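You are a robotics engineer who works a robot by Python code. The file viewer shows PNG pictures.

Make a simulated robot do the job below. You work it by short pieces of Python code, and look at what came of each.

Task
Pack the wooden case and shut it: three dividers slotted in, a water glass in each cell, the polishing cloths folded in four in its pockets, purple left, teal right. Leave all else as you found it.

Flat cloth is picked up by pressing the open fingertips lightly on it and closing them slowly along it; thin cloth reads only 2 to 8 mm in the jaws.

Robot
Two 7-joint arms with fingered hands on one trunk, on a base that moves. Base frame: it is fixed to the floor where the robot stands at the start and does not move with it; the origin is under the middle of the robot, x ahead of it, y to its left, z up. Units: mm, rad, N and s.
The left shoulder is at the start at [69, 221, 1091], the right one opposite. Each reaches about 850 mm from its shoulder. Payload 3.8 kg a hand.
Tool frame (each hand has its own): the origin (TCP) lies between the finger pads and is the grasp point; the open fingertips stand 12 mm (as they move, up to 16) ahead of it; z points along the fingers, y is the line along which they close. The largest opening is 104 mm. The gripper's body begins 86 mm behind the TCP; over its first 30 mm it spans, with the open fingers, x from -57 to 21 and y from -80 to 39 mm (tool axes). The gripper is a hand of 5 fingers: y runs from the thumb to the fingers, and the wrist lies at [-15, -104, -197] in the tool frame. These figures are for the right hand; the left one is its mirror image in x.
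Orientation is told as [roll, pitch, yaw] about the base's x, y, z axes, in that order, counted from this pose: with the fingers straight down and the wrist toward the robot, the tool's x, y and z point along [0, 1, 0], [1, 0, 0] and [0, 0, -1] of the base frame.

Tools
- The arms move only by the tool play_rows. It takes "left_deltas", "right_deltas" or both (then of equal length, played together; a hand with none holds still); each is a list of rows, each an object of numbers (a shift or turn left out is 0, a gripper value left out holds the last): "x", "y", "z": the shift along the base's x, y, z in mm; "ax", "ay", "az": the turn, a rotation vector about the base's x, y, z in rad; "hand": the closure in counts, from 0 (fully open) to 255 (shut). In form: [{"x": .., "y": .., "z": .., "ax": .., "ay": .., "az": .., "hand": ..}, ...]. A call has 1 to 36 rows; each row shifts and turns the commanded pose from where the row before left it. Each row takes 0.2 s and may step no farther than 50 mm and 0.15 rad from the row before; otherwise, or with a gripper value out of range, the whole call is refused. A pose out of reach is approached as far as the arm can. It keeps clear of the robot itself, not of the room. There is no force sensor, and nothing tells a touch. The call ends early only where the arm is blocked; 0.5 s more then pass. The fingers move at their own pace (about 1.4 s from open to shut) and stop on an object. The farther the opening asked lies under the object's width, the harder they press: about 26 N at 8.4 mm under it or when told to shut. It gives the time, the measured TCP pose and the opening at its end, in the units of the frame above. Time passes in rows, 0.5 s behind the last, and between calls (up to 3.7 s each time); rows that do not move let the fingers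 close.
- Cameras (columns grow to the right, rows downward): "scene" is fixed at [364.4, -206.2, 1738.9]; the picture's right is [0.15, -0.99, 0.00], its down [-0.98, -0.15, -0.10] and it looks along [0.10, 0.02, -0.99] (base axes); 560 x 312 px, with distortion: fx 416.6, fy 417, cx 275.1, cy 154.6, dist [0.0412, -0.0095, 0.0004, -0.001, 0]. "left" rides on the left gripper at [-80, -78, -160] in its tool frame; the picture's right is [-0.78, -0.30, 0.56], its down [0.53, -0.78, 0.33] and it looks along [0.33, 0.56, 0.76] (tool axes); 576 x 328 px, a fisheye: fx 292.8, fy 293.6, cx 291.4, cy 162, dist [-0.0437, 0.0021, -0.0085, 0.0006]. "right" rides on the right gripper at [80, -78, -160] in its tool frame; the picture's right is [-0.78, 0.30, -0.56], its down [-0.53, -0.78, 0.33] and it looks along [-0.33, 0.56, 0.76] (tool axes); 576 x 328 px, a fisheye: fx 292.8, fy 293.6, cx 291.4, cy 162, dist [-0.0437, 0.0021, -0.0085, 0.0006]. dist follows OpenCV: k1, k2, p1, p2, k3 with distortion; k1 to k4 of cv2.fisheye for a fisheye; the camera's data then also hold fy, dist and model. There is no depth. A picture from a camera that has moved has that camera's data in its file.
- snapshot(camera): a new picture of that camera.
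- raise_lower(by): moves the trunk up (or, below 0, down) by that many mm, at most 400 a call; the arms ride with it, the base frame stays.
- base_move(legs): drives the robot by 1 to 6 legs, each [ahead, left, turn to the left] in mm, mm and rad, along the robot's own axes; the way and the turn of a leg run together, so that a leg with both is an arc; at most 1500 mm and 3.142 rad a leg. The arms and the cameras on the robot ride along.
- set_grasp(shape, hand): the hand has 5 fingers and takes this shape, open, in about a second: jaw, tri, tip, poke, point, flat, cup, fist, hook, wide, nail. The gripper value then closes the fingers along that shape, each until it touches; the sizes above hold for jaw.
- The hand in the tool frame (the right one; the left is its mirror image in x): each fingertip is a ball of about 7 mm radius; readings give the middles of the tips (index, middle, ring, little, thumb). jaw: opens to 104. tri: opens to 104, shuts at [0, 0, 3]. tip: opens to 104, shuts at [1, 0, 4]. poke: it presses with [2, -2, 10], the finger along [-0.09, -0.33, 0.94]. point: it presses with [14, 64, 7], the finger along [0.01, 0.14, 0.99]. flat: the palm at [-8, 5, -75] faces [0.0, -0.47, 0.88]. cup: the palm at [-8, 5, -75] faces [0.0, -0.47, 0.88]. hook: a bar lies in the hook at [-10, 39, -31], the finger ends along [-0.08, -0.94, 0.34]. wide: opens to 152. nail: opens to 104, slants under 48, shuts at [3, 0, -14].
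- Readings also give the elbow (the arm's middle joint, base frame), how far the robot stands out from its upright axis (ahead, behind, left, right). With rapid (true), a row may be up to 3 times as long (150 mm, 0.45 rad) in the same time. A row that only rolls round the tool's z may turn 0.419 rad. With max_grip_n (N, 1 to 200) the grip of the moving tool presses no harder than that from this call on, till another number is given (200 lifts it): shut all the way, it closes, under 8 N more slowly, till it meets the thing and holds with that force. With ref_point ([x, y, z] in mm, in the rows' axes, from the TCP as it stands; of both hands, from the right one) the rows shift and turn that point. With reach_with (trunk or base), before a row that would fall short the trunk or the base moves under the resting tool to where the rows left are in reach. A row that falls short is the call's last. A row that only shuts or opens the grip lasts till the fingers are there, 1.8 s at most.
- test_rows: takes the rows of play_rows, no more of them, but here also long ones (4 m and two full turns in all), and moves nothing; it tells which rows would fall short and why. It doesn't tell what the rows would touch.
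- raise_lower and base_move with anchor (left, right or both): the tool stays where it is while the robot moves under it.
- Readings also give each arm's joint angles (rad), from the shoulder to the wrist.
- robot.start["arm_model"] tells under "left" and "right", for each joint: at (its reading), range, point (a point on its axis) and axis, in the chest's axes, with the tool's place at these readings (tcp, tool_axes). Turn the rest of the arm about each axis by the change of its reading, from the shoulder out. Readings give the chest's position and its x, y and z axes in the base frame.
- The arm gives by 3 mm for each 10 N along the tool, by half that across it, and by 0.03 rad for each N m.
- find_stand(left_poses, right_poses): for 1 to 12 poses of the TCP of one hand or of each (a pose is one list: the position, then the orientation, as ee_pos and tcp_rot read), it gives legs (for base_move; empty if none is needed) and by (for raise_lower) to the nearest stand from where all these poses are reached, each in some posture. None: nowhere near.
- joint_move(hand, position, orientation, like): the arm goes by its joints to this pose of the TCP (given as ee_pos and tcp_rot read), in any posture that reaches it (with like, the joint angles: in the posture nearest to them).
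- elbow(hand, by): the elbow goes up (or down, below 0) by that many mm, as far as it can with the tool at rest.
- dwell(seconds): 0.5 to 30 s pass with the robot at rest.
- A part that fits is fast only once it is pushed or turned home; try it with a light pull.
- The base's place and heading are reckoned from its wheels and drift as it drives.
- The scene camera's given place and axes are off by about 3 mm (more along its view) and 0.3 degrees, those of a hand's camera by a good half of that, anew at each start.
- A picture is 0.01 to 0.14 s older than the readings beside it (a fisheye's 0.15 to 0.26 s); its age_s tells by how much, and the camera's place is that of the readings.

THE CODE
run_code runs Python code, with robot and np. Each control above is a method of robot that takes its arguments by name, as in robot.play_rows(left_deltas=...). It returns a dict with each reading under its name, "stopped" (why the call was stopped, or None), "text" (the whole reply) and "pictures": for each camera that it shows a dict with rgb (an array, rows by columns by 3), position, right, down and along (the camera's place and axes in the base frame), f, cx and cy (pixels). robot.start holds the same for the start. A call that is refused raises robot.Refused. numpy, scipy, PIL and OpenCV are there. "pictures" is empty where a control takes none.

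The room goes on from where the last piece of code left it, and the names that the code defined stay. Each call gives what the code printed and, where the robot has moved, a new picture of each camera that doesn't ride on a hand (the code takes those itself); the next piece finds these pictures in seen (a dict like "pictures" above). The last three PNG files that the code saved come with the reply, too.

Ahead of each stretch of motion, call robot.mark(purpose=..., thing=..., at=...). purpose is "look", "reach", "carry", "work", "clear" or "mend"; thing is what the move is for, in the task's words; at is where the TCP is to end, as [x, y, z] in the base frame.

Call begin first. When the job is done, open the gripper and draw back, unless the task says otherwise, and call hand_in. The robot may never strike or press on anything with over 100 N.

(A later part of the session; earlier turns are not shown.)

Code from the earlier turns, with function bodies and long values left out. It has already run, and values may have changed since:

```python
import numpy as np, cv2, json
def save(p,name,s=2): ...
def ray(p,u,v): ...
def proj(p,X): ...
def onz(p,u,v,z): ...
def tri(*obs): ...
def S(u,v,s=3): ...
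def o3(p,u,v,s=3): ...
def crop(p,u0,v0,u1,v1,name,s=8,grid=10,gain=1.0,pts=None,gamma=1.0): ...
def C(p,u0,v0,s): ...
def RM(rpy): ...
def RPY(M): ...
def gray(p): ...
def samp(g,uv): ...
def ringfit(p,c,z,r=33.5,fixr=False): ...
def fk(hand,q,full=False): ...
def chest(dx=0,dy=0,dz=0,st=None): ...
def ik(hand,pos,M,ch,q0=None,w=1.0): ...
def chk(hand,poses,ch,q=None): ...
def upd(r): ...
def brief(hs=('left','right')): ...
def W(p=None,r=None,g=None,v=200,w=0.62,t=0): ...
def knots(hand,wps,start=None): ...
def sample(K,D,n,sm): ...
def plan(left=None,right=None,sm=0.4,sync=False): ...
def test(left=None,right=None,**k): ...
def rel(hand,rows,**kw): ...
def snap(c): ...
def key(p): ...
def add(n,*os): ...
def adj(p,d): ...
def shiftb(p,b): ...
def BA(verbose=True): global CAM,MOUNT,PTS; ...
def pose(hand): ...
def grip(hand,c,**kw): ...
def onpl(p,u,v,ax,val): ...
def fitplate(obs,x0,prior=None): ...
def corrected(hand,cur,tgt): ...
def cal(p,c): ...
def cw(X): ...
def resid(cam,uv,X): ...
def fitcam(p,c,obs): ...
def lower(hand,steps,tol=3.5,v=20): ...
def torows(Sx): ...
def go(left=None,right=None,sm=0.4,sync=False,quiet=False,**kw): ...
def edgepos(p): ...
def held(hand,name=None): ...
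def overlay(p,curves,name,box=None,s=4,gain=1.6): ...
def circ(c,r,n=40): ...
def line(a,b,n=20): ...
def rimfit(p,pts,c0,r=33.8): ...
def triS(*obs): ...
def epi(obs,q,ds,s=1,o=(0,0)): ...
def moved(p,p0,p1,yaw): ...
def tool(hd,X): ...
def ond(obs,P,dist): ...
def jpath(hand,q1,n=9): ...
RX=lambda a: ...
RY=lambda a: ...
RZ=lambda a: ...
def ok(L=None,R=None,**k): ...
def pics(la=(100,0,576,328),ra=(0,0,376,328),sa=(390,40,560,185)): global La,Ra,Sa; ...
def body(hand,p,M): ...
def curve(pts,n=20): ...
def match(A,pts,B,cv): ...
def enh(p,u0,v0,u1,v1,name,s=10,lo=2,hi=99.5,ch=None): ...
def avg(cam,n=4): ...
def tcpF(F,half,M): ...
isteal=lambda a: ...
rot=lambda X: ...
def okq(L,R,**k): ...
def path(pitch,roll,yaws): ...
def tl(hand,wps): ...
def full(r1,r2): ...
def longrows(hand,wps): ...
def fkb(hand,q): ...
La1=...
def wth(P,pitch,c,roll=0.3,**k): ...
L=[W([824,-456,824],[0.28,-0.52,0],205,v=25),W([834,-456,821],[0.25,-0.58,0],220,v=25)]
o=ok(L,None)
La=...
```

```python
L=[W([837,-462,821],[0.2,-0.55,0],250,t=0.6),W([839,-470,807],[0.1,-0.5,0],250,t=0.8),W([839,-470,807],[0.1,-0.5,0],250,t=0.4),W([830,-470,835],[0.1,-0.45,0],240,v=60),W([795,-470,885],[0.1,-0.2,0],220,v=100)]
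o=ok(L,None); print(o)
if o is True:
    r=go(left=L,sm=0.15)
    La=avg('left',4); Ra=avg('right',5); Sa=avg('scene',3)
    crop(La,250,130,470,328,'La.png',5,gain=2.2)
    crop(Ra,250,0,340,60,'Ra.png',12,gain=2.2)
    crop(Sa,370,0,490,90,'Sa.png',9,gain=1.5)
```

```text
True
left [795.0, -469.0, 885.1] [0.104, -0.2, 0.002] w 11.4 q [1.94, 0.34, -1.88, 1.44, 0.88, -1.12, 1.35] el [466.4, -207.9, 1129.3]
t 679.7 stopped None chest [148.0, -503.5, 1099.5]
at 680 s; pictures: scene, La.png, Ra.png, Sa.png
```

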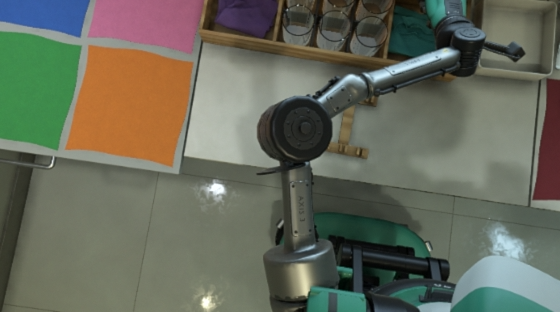

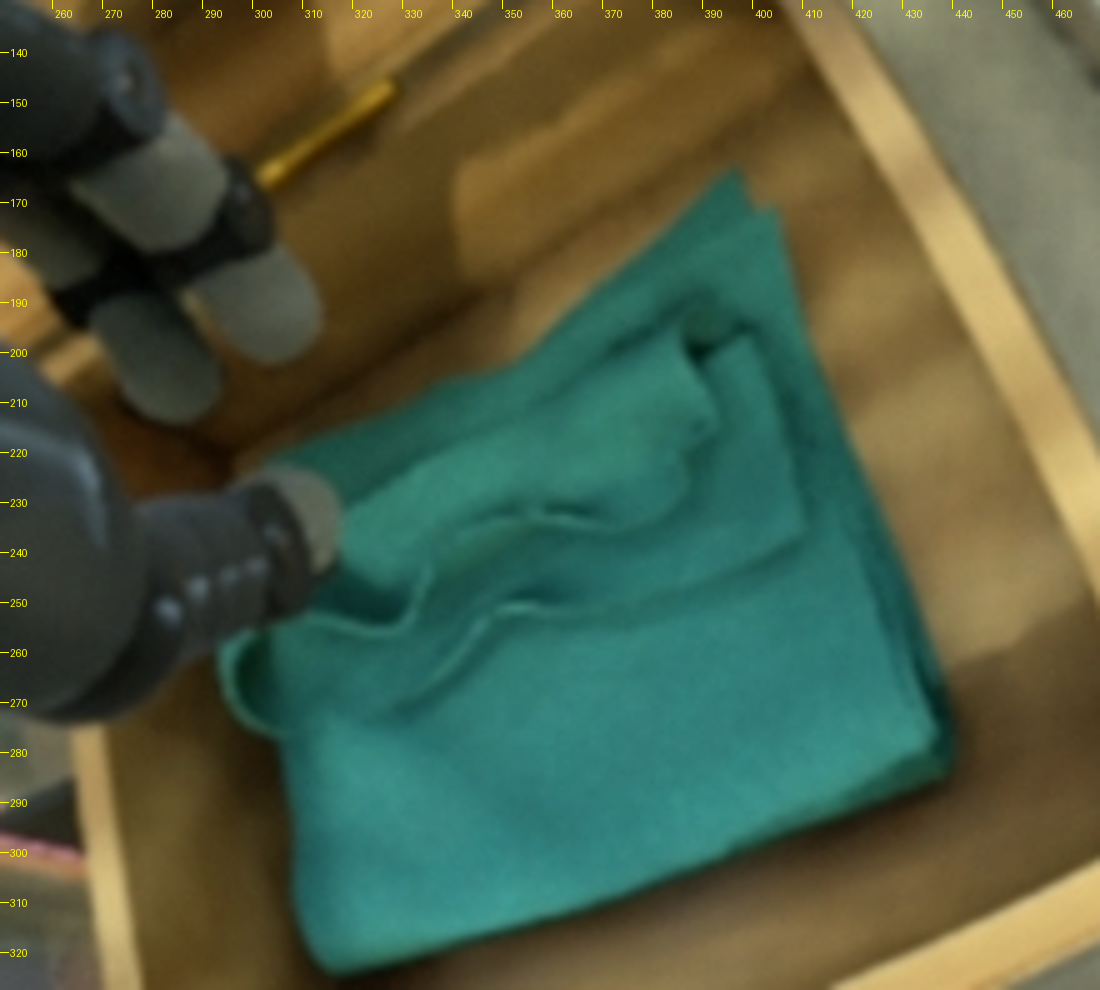

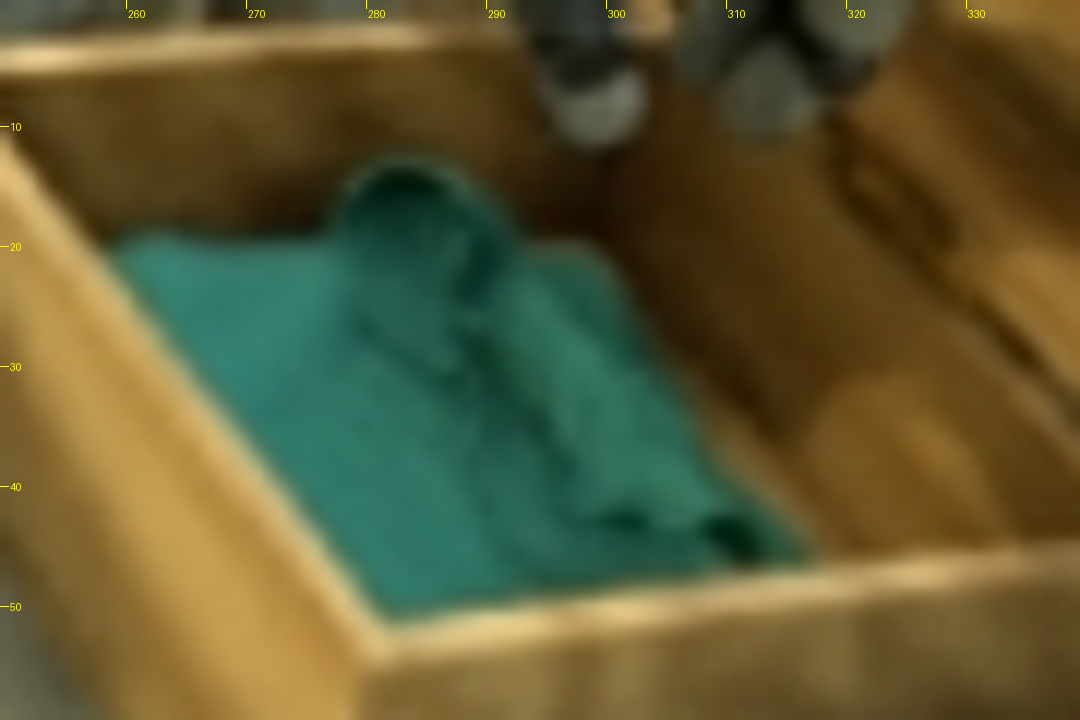

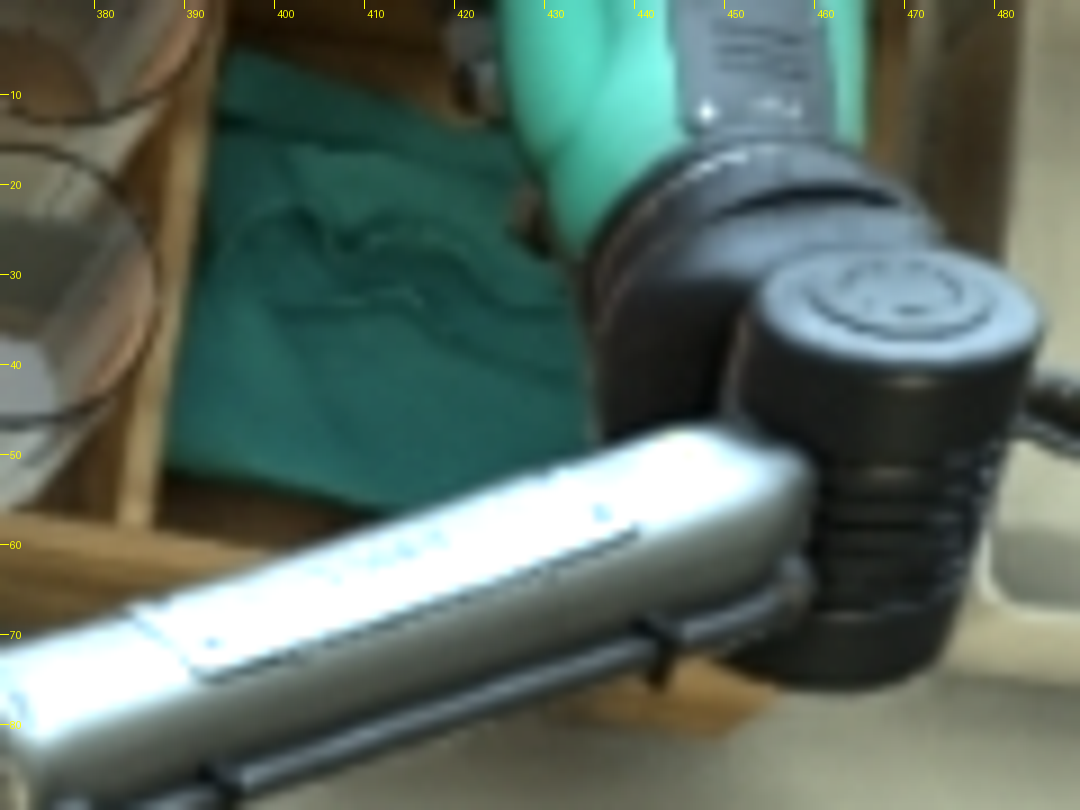

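```python
for n,uv,z in [('arch',(353,250.5),800),('e2',(343,256),798),('e3',(333,267),797),('e4',(368,253),795),('e5',(390,246),795),('LL',(410,236),797),('crease R',(400,197),797),('outer crease R',(388,190),800),('outer crease M',(350,212),800),('outer crease L',(320,230),803),('LR',(396,163),789),('UR',(404,171),791),('foldR',(440,284),792),('foldL',(315,324),795),('end M',(352,202),790),('end L',(302,221),790)]:
    print(n,onz(La,*uv,z).round())
print('hinge',onz(La,302,166,841),onz(La,328,147,841))
```

```text
arch [ 792. -460.  800.]
e2 [ 792. -447.  798.]
e3 [ 788. -434.  797.]
e4 [ 784. -470.  795.]
e5 [ 780. -491.  795.]
LL [ 778. -511.  797.]
crease R [ 814. -517.  797.]
outer crease R [ 825. -511.  800.]
outer crease M [ 828. -469.  800.]
outer crease L [ 827. -434.  803.]
LR [ 852. -526.  789.]
UR [ 838. -530.  791.]
foldR [ 730. -518.  792.]
foldL [ 742. -398.  795.]
end M [ 843. -470.  790.]
end L [ 858. -406.  790.]
hinge [ 873.4  -456.19  841.  ] [ 872.31 -488.06  841.  ]
at 680 s; pictures: none, as the robot has not moved
```

```python
def wth(P,pitch,c,roll=0.25,**k):
    rp_=[roll,pitch,0.0]; half=5.5+52*(1-c/255)
    return W(np.array(P,float)-RM(rp_)@np.array([0,-half,3.]),rp_,c,**k)
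L=[wth([768,-459,815],-0.3,160,v=90),wth([780,-459,800],-0.37,170,v=35),wth([796,-460,800],-0.45,195,v=25),wth([804,-470,809],-0.5,205,0.2,v=30),wth([815,-484,816],-0.55,210,0.12,v=35),wth([827,-494,814],-0.55,225,0.05,v=30),wth([829,-497,797],-0.52,230,0.0,v=25),wth([829,-497,797],-0.52,230,0.0,t=0.4)]
o=ok(L,None); print(o)
if o is True:
    robot.mark(purpose='mend',thing='teal cloth',at=[838,-497,806])
    r=go(left=L,sm=0.15)
    M_=RM(r['left_tcp_rot']); print([(np.array(r['left_ee_pos'])+M_@np.array(t)).round(1) for t in np.array(r['left_fingertips'])[[0,1,4]]])
    La=avg('left',3); Sa=avg('scene',3); Ra=avg('right',4)
    crop(La,200,140,420,328,'La.png',5,gain=2.4)
    crop(Sa,370,0,490,90,'Sa.png',9,gain=1.5)
    crop(Ra,250,0,340,60,'Ra.png',12,gain=2.2)
```

```text
True
left [834.3, -497.5, 807.1] [-0.003, -0.53, -0.002] w 11.0 q [1.75, 0.24, -2.04, 1.32, 0.28, -0.96, 1.87] el [474.8, -239.2, 1071.7]
t 684.5 stopped None chest [147.2, -503.1, 1098.1]
[array([ 846.7, -505.1,  810. ]), array([ 845.6, -488.9,  809.8]), array([ 825.9, -498.1,  800.2])]
at 685 s; pictures: scene, La.png, Sa.png, Ra.png
```

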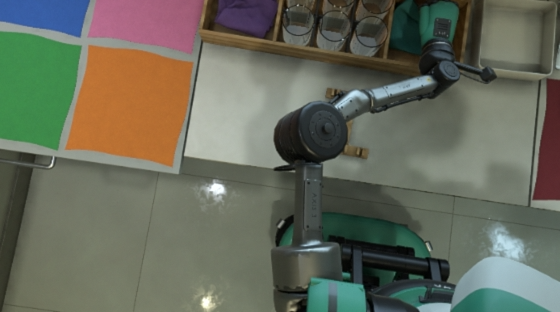

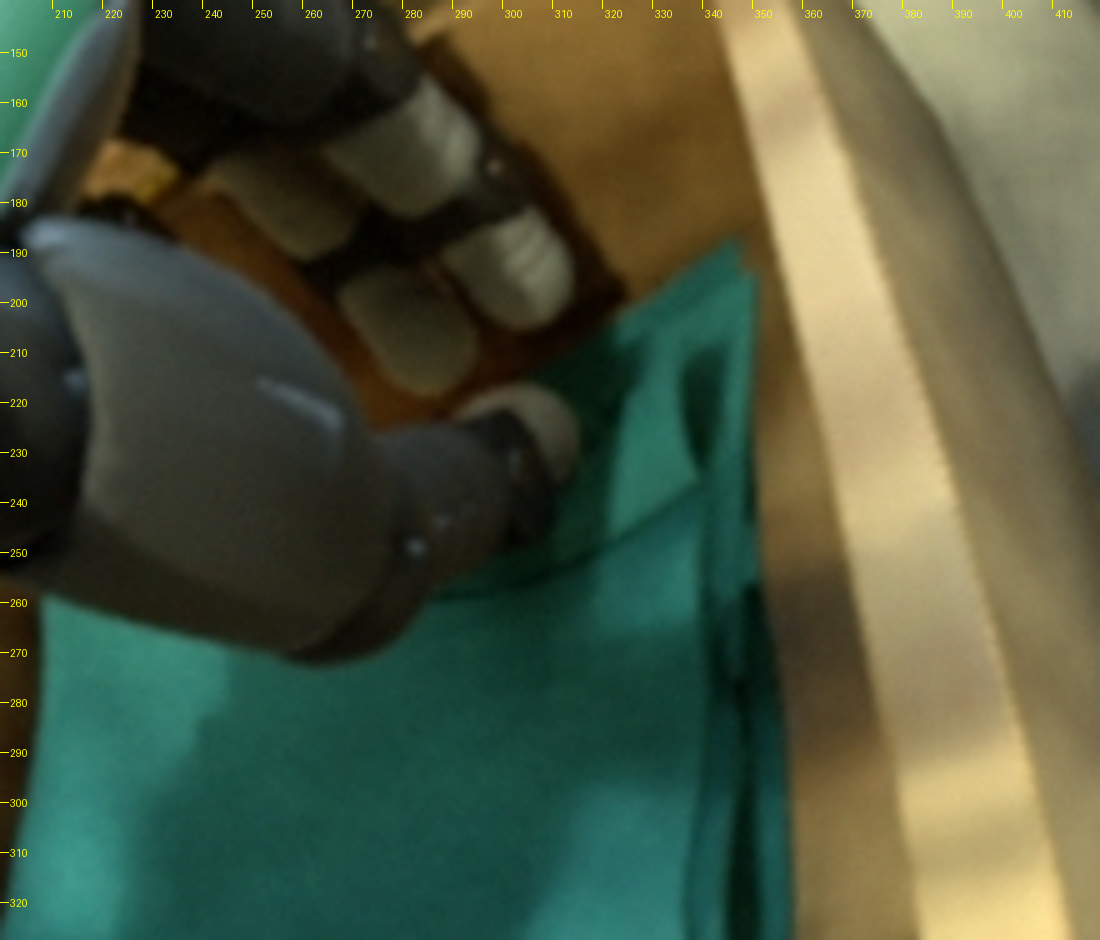

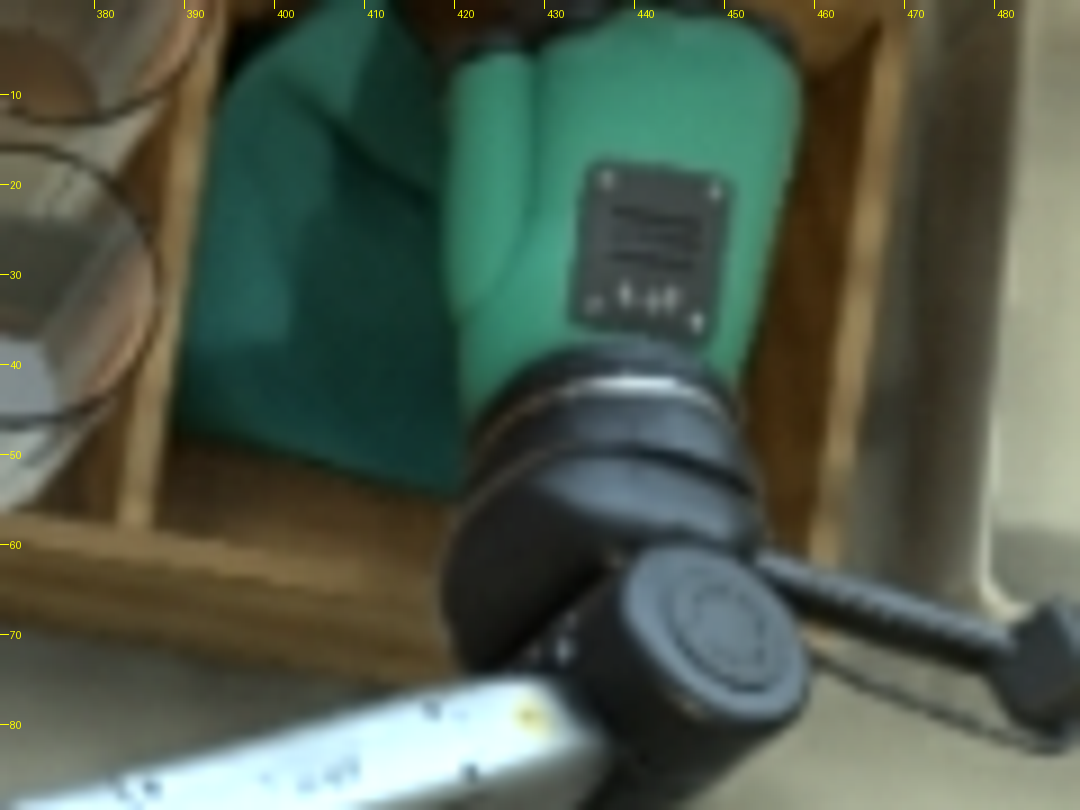

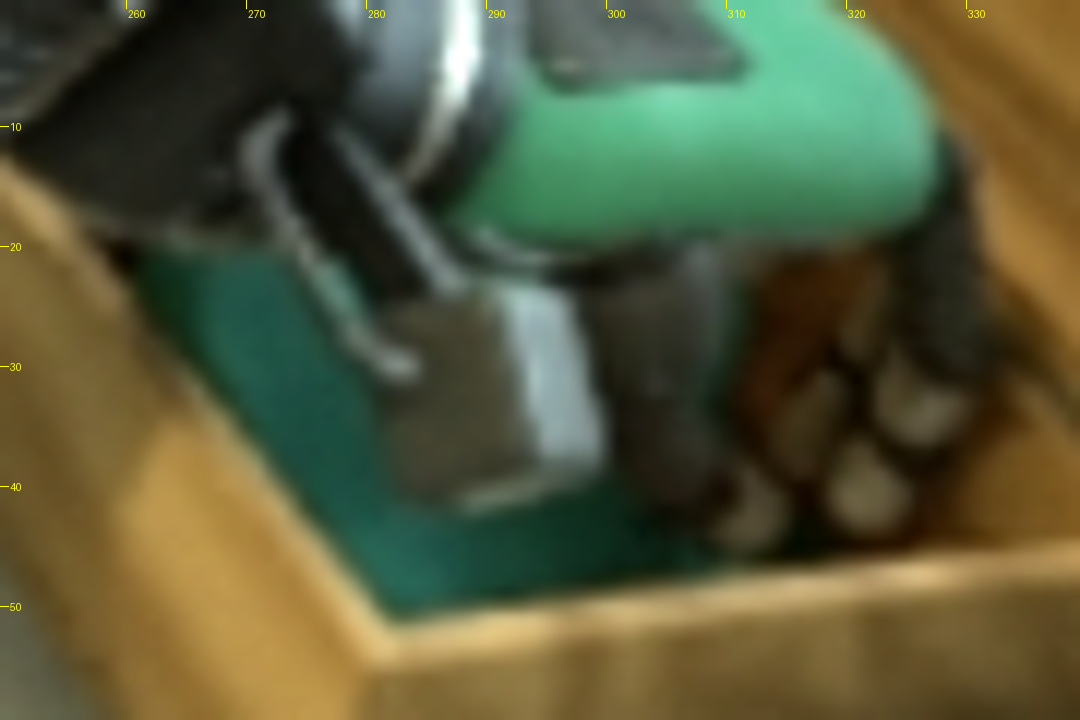

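```python
r=go(left=[wth([829,-497,818],-0.52,230,0.0,v=30)],sm=0)
La=avg('left',3); Sa=avg('scene',3)
crop(La,200,140,420,328,'La.png',5,gain=2.4)
crop(Sa,370,0,490,90,'Sa.png',9,gain=1.5)
```

```text
left [835.3, -498.4, 822.6] [-0.003, -0.522, -0.001] w 9.5 q [1.78, 0.25, -2.02, 1.34, 0.31, -0.96, 1.84] el [478.2, -237.0, 1076.4]
t 685.9 stopped None chest [148.8, -504.5, 1098.2]
at 686 s; pictures: scene, La.png, Sa.png
```

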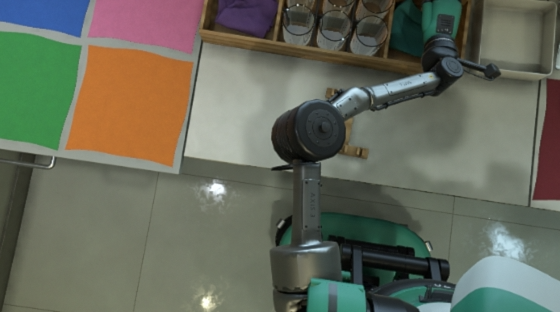

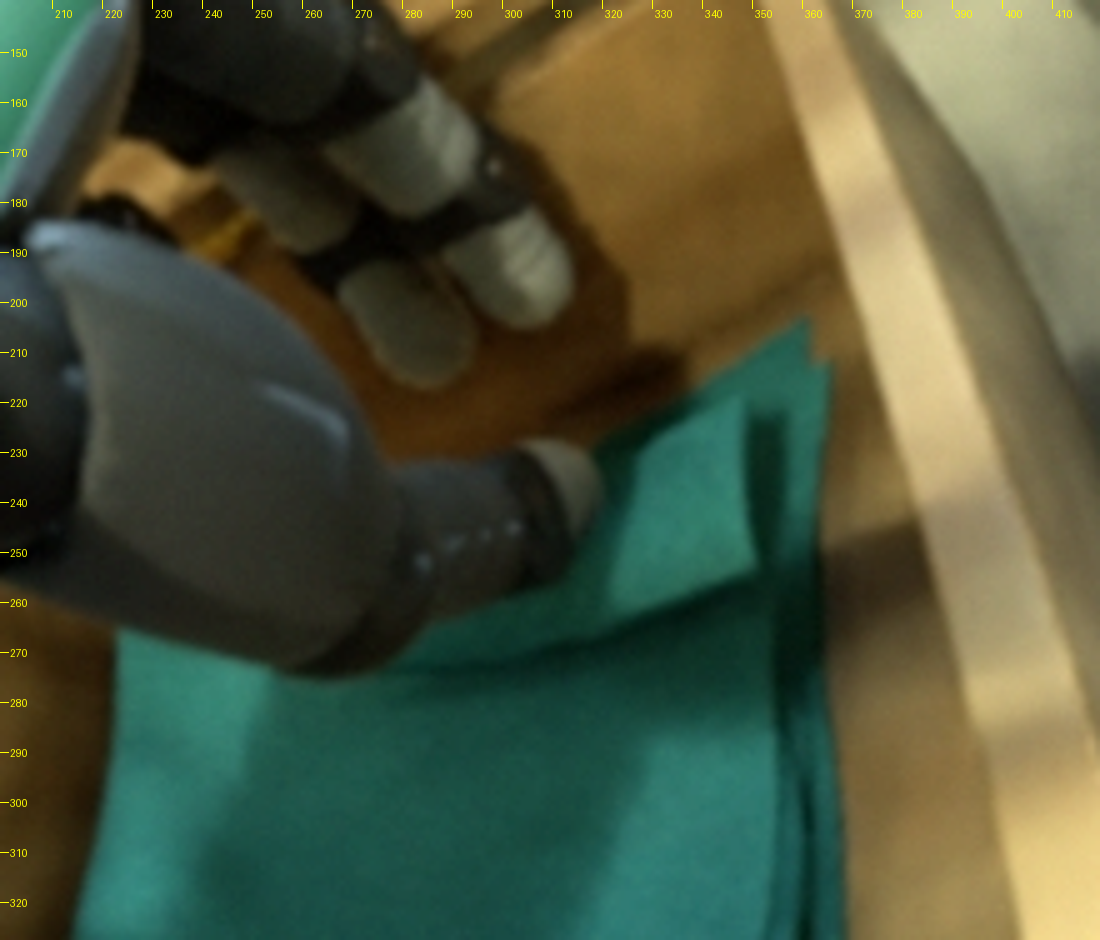

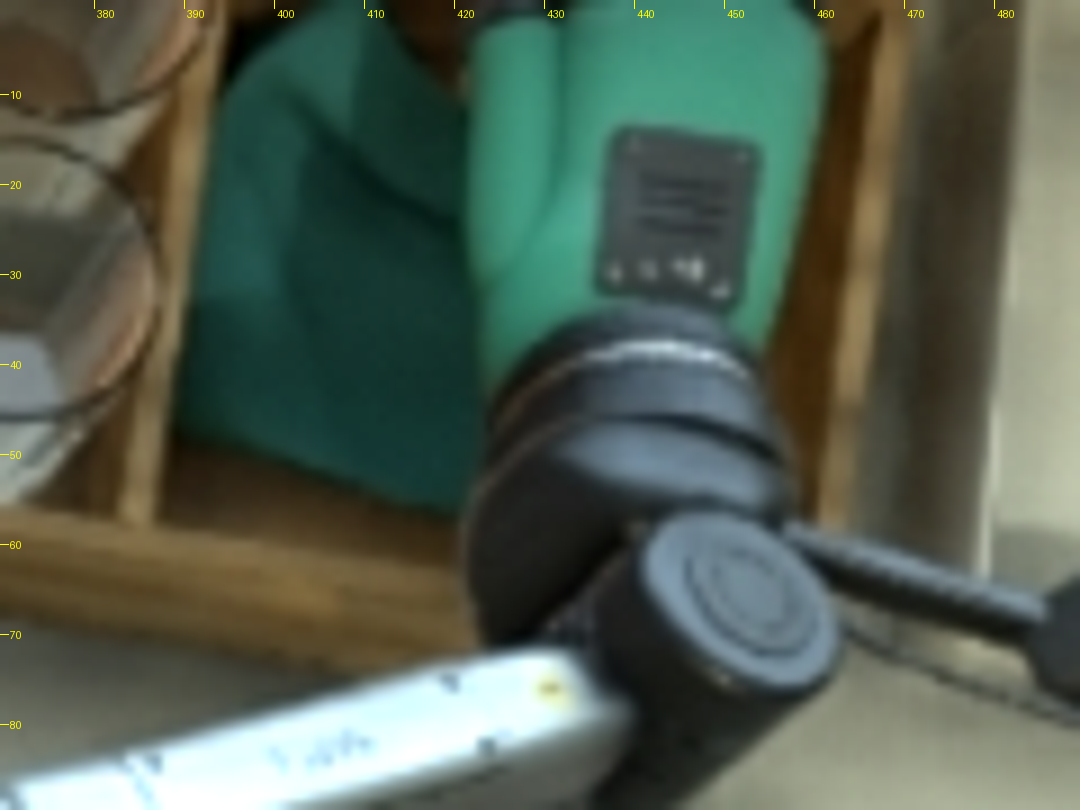

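```python
La2=La
r=go(left=[wth([827,-497,834],-0.52,230,0.0,v=25)],sm=0)
La=avg('left',3); Sa=avg('scene',3)
crop(La,200,140,420,328,'La.png',5,gain=2.4)
crop(Sa,370,0,490,90,'Sa.png',9,gain=1.5)
```

```text
left [836.1, -495.8, 841.8] [0.005, -0.515, -0.004] w 8.8 q [1.83, 0.26, -2.02, 1.37, 0.37, -0.97, 1.8] el [477.9, -230.5, 1090.8]
t 687.2 stopped None chest [147.7, -503.2, 1099.7]
at 687 s; pictures: scene, La.png, Sa.png
```

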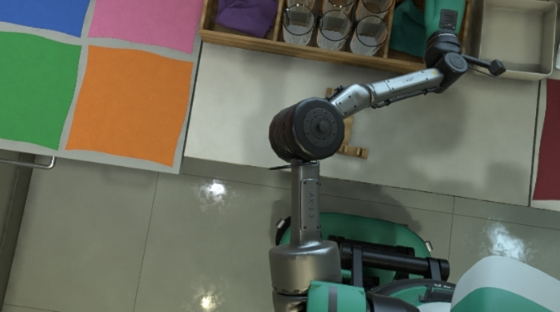

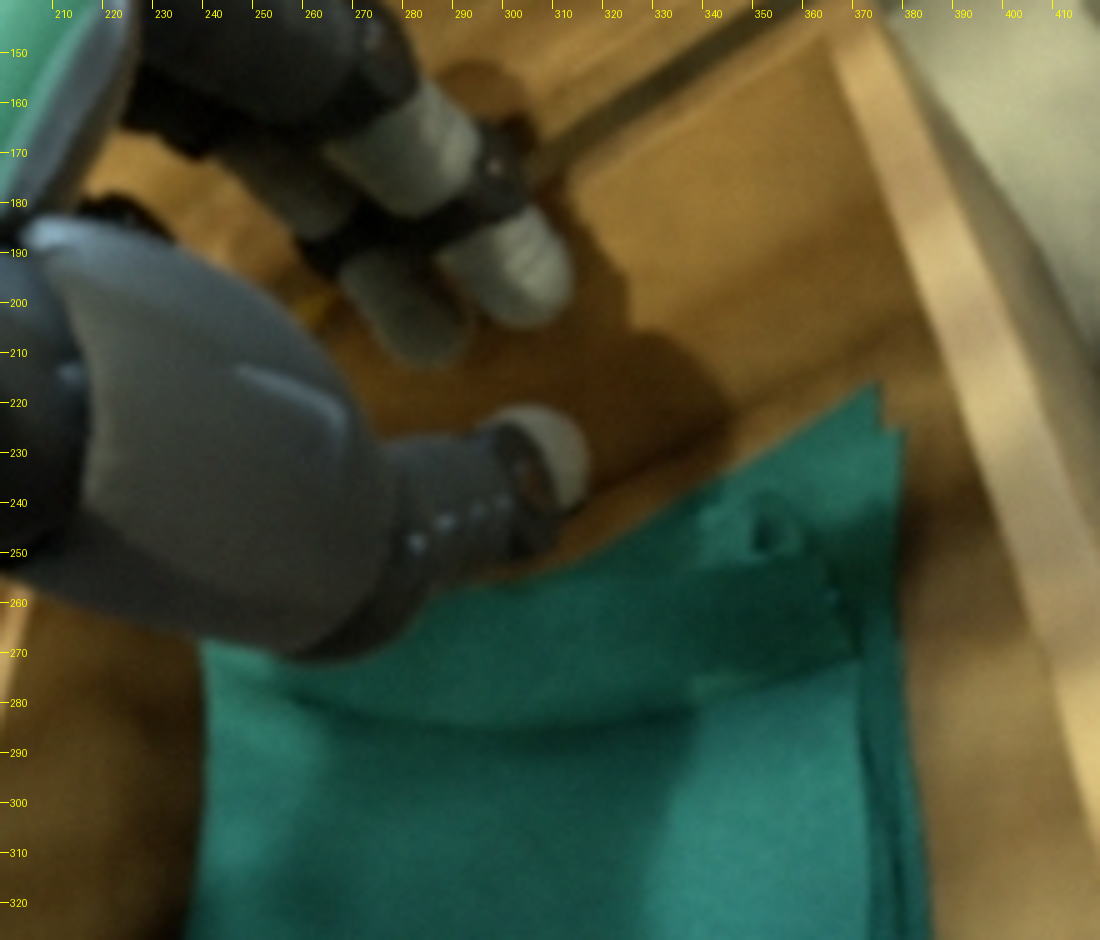

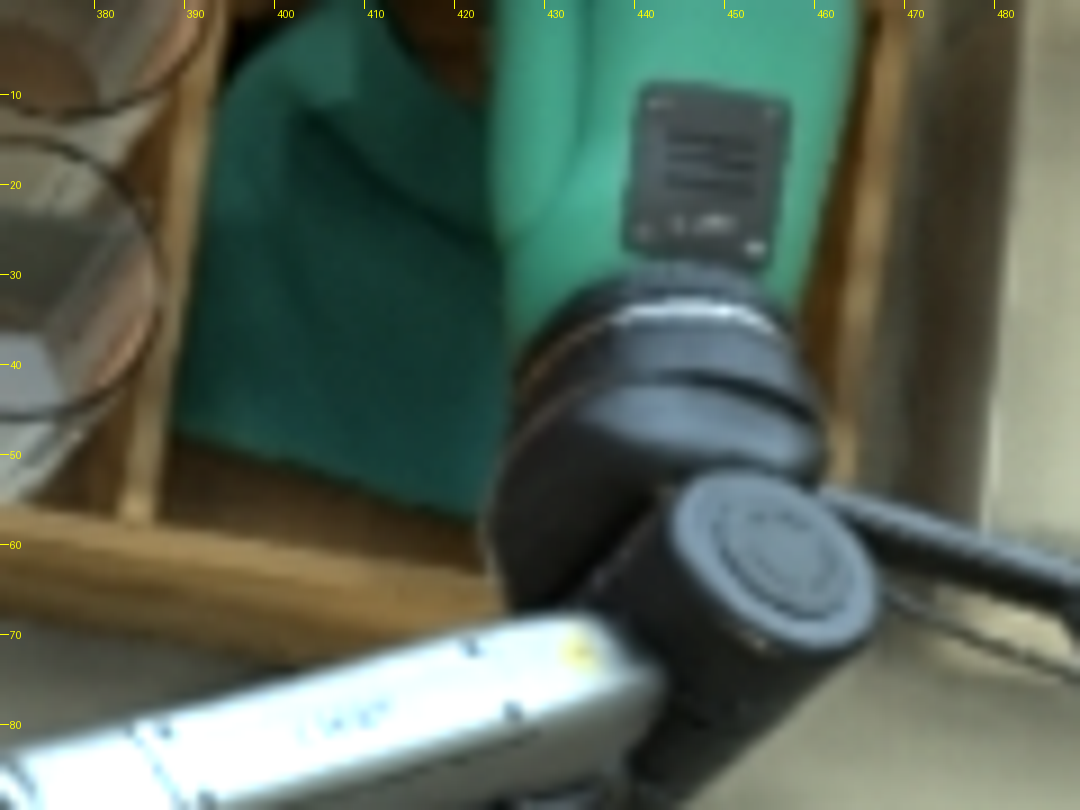

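```python
La3=La
L=[W([834,-494,866],[0.05,-0.48,0],240,v=60),W([785,-455,880],[0.3,-0.2,0],250,v=90)]
o=ok(L,None); print(o)
if o is True:
    r=go(left=L)
    La=avg('left',4); Sa=avg('scene',3); Ra=avg('right',5)
    crop(La,250,130,470,328,'La.png',5,gain=2.4)
    crop(Sa,370,0,490,90,'Sa.png',9,gain=1.5)
    crop(Ra,250,0,340,60,'Ra.png',12,gain=2.2)
```

```text
True
left [785.2, -456.9, 879.8] [0.293, -0.196, 0.001] w 1.5 q [2.0, 0.25, -1.98, 1.42, 0.9, -1.24, 1.33] el [471.8, -233.3, 1141.3]
t 689.1 stopped None chest [147.8, -503.4, 1099.2]
at 689 s; pictures: scene, La.png, Sa.png, Ra.png
```

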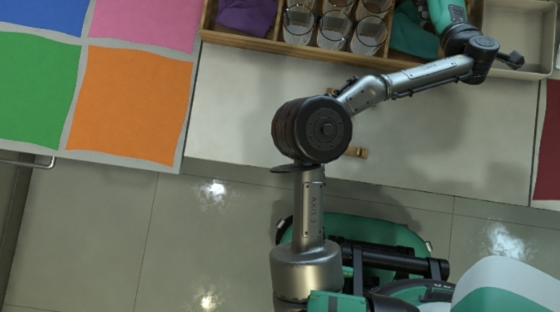

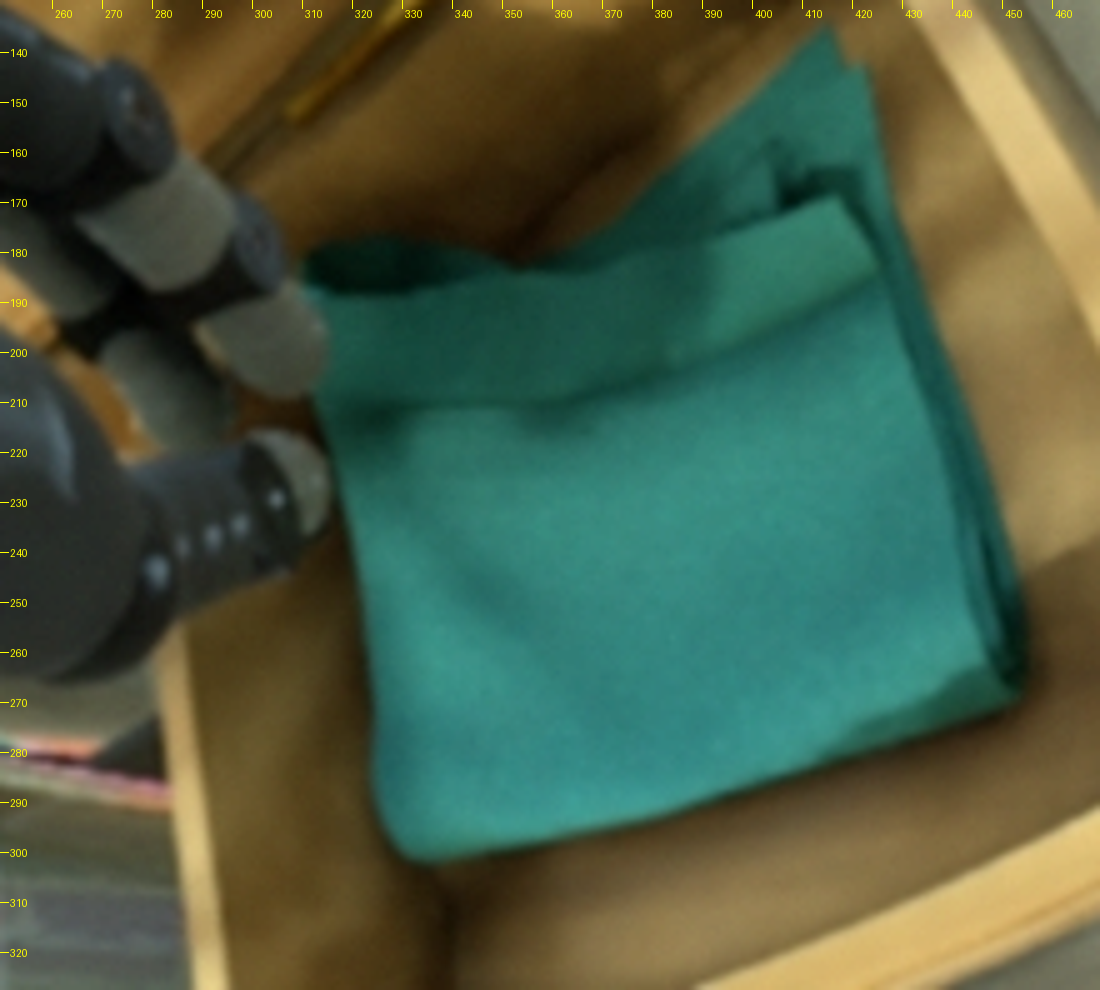

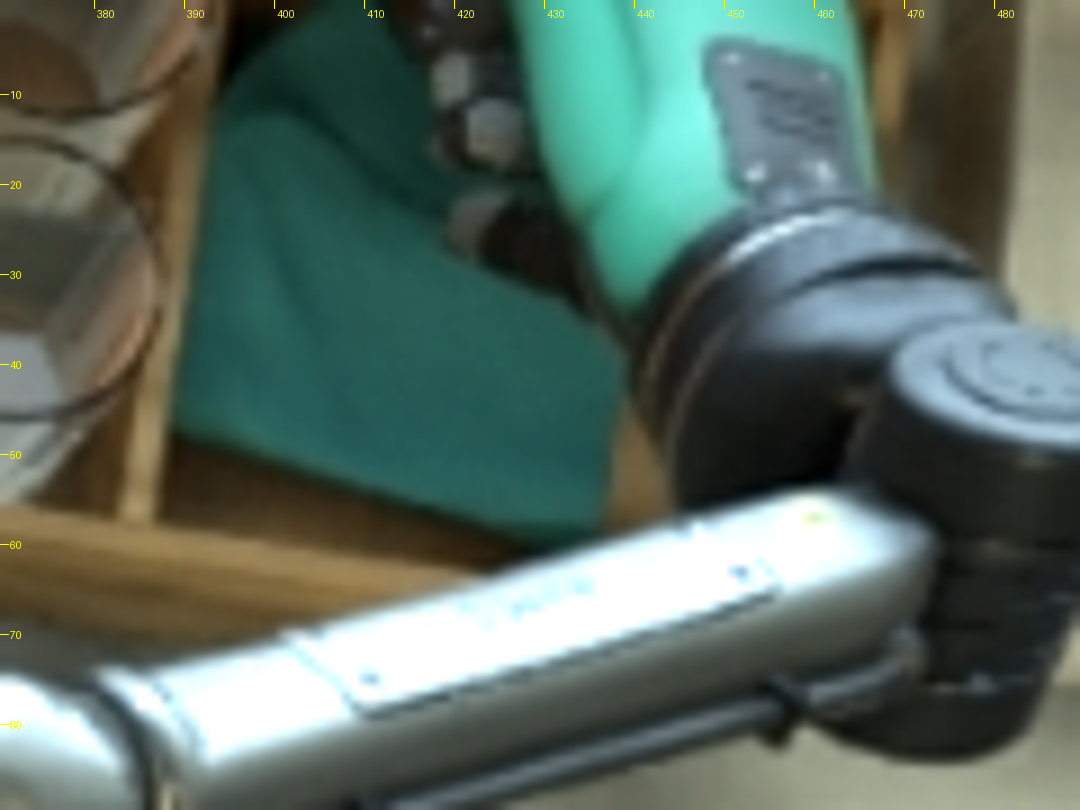

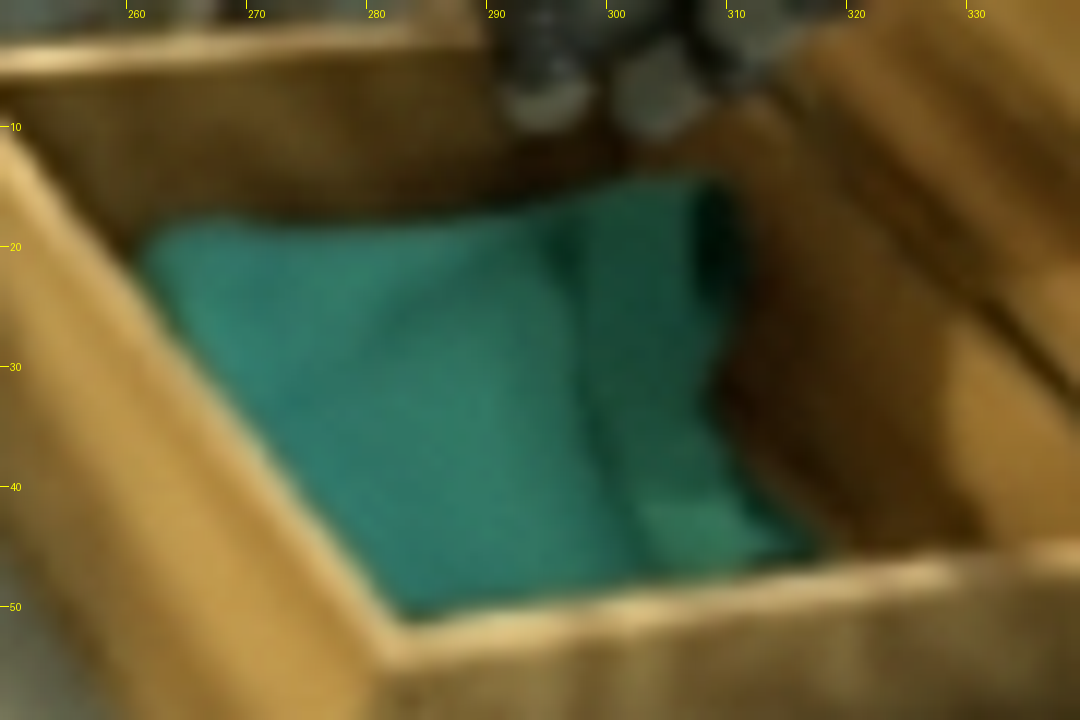

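```python
for n,a,b in [('LL',(416,169),(361,251)),('crease R',(426,184),(371,271)),('LR',(416,135),(374,216)),('UR',(423,143),(380,225)),('crease M',(362,211),(305,285)),('edge M',(362,184),(305,257)),('UL?',(404,160),(351,240))]:
    print(n,tri((La,*a),(La3,*b)))
for n,a,b in [('tube top',(312,187),(307,15)),('edge M',(355,184),(308.5,31)),('crease M',(360,211),(298,33)),('LL',(416,169),(311.5,46)),('foldL',(328,299),(262,20))]:
    print(n,tri((La,*a),(Ra,*b)))
print('foldR',onz(La,453,268,795),'foldL',onz(La,334,301,797))
```

```text
LL (array([ 784.2, -530.1,  836.7]), [1.7, 1.7])
crease R (array([ 774.7, -529.9,  830.1]), [2.1, 2.1])
LR (array([ 811.4, -539.4,  828.3]), [1.5, 1.5])
UR (array([ 800.9, -541.4,  830. ]), [1.7, 1.7])
crease M (array([ 802.5, -468.9,  810.4]), [7.1, 7.1])
edge M (array([ 817.7, -479.7,  819.4]), [4.2, 4.2])
UL? (array([ 799. , -523.9,  832.5]), [1.7, 1.7])
tube top (array([ 840.6, -435.6,  834. ]), [2.7, 2.7])
edge M (array([ 834.3, -464. ,  808.1]), [4.3, 4.3])
crease M (array([ 813.6, -455.2,  798.8]), [4.9, 4.9])
LL (array([ 800. , -522.9,  816. ]), [2.7, 2.7])
foldL (array([ 746.1, -405.5,  809.5]), [3.8, 3.8])
foldR [ 724.66 -509.87  795.  ] foldL [ 745.44 -395.07  797.  ]
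at 689 s; pictures: none, as the robot has not moved
```

```python
Cr=onz(La,426,184,795); print('crease R',Cr.round(),'crease pts',[onz(La,u,v,z).round() for u,v,z in [(400,197,795),(362,211,797),(322,213,805)]])
for z in (795,800,805,810,815,820,825,830):
    P_=onz(La,416,169,z); print(z,P_.round(),round(np.linalg.norm(P_-Cr)),'Ra',proj(Ra,P_).round(1),'La3',proj(La3,P_).round(1))
print('LR',onz(La,416,135,789).round(),proj(La3,onz(La,416,135,789)).round(),'UR',onz(La,423,143,791).round(), 'crR in La3',proj(La3,Cr).round(),proj(Ra,Cr).round())
crop(La,385,130,445,200,'La.png',14,gain=2.6)
```

```text
crease R [ 794. -517.  795.] crease pts [array([ 799., -491.,  795.]), array([ 810., -452.,  797.]), array([ 831., -412.,  805.])]
795 [ 811. -515.  795.] 17 Ra [[308.8  50.1]] La3 [[363.6 263.2]]
800 [ 808. -516.  800.] 15 Ra [[308.8  49.1]] La3 [[362.9 262.4]]
805 [ 805. -518.  805.] 15 Ra [[308.8  48. ]] La3 [[362.1 261.6]]
810 [ 801. -520.  810.] 17 Ra [[308.9  47. ]] La3 [[361.3 260.8]]
815 [ 798. -521.  815.] 21 Ra [[308.9  45.9]] La3 [[360.4 259.8]]
820 [ 795. -523.  820.] 26 Ra [[308.9  44.8]] La3 [[359.4 258.9]]
825 [ 792. -525.  825.] 31 Ra [[308.9  43.7]] La3 [[358.4 257.8]]
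830 [ 788. -526.  830.] 37 Ra [[309.   42.5]] La3 [[357.3 256.7]]
LR [ 842. -528.  789.] [[376. 227.]] UR [ 829. -530.  791.] crR in La3 [[370. 282.]] [[303.  52.]]
at 689 s; pictures: La.png
```

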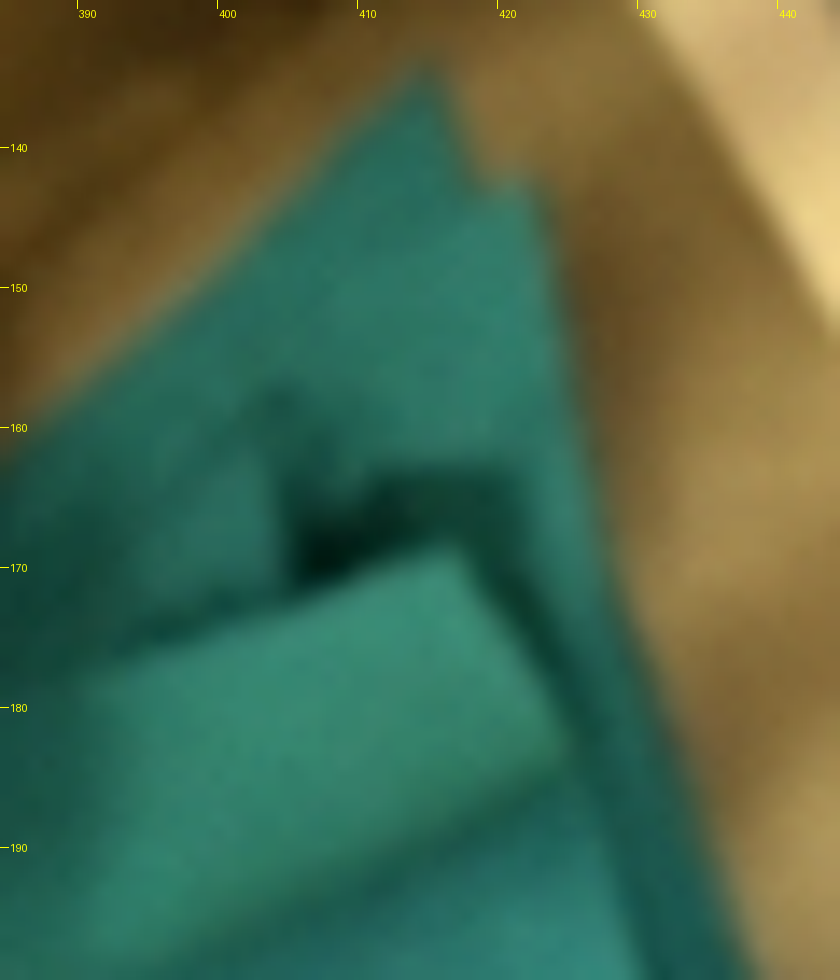

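```python
Sb=seen['scene']
cvE=np.array(curve([(312,187),(330,188),(355,184),(375,181),(390,178),(416,169)]))
cvC=np.array(curve([(315,212),(340,211),(362,211),(385,204),(400,197),(426,184)]))
for nm,cv_,pts in [('edge',cvE,[(411,1),(415,5),(419,9),(423,11.5)]),('crease',cvC,[(402,12),(408,16),(414,21),(420,24.5),(424,26)])]:
    for s_ in pts:
        best=min(((triS((La,*q),(Sa,*s_))[1][0],i) for i,q in enumerate(cv_)))
        print(nm,s_,cv_[best[1]].round(),triS((La,*cv_[best[1]]),(Sa,*s_)))
# edge by length from crease
for e,c_ in [((355,184),(362,211)),((375,181),(385,204)),((392,177),(402,196))]:
    Cc=onz(La,*c_,796)
    print(e,'crease',Cc.round(),[(onz(La,*e,z).round().tolist(),round(np.linalg.norm(onz(La,*e,z)-Cc))) for z in (800,810,818,825,830)])
print('outer roll',[onz(La,u,v,z).round() for u,v,z in [(404,158,800),(404,158,808),(385,172,800),(385,172,808),(370,180,803)]])
```

```text
edge (411, 1) [312. 187.] (array([ 844. , -431.5,  831.6]), [2.6, 2.6])
edge (415, 5) [312. 187.] (array([ 833.2, -439.9,  840.4]), [0.9, 0.9])
edge (419, 9) [316. 187.] (array([ 823.9, -449. ,  844.8]), [0.0, 0.0])
edge (423, 11.5) [318. 187.] (array([ 816.2, -456.6,  851.3]), [0.0, 0.0])
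crease (402, 12) [316. 212.] (array([ 824.6, -418.8,  819.5]), [0.0, 0.0])
crease (408, 16) [325. 212.] (array([ 815.5, -432.5,  823.1]), [0.1, 0.1])
crease (414, 21) [342. 211.] (array([ 807.3, -448.2,  819.5]), [0.0, 0.0])
crease (420, 24.5) [349. 211.] (array([ 797.6, -460.5,  827.3]), [0.1, 0.1])
crease (424, 26) [350. 211.] (array([ 791.4, -467.3,  835.4]), [0.0, 0.0])
(355, 184) crease [ 811. -452.  796.] [([837.0, -457.0, 800.0], 27), ([829.0, -463.0, 810.0], 26), ([822.0, -468.0, 818.0], 30), ([817.0, -473.0, 825.0], 36), ([813.0, -476.0, 830.0], 42)]
(375, 181) crease [ 802. -476.  796.] [([825.0, -477.0, 800.0], 23), ([818.0, -483.0, 810.0], 22), ([812.0, -487.0, 818.0], 26), ([806.0, -491.0, 825.0], 33), ([803.0, -493.0, 830.0], 38)]
(392, 177) crease [ 798. -494.  796.] [([817.0, -494.0, 800.0], 19), ([810.0, -498.0, 810.0], 19), ([804.0, -502.0, 818.0], 24), ([799.0, -505.0, 825.0], 31), ([796.0, -507.0, 830.0], 37)]
outer roll [array([ 824., -511.,  800.]), array([ 818., -514.,  808.]), array([ 826., -490.,  800.]), array([ 820., -494.,  808.]), array([ 827., -475.,  803.])]
at 689 s; pictures: none, as the robot has not moved
```

```python
rpP=[0.05,-0.06,-0.18]
G=np.array([809,-480,805.5])
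L=[W([803,-478,850],[0.1,-0.12,-0.15],160,v=80),W(G+[0,0,14],rpP,160,v=50),W(G,rpP,160,v=25)]
o=ok(L+[W([797,-478,806],rpP),W([785,-475,900],[0,0,0]),W([760,-478,1035],[0,0.1,0]),W([722,-478,1020],[0,0.2,0])],None); print(o)
if o is True:
    robot.mark(purpose='mend',thing='teal cloth',at=G.tolist())
    r=go(left=L)
    M_=RM(r['left_tcp_rot']); print([(np.array(r['left_ee_pos'])+M_@np.array(t)).round(1) for t in np.array(r['left_fingertips'])[[0,1,4]]])
    La=avg('left',3); Ra=avg('right',4)
    crop(La,220,130,420,310,'La.png',5,gain=2.4)
    crop(Ra,250,0,340,60,'Ra.png',12,gain=2.2)
```

```text
True
left [809.0, -480.8, 809.8] [0.055, -0.075, -0.181] w 36.5 q [1.81, 0.28, -1.91, 1.21, 1.05, -0.84, 1.05] el [474.8, -226.7, 1088.7]
t 691.8 stopped None chest [146.6, -503.7, 1099.9]
[array([ 833.8, -493.4,  807.3]), array([ 835.3, -476.6,  807.8]), array([ 782.8, -475.7,  804.6])]
at 692 s; pictures: scene, La.png, Ra.png
```

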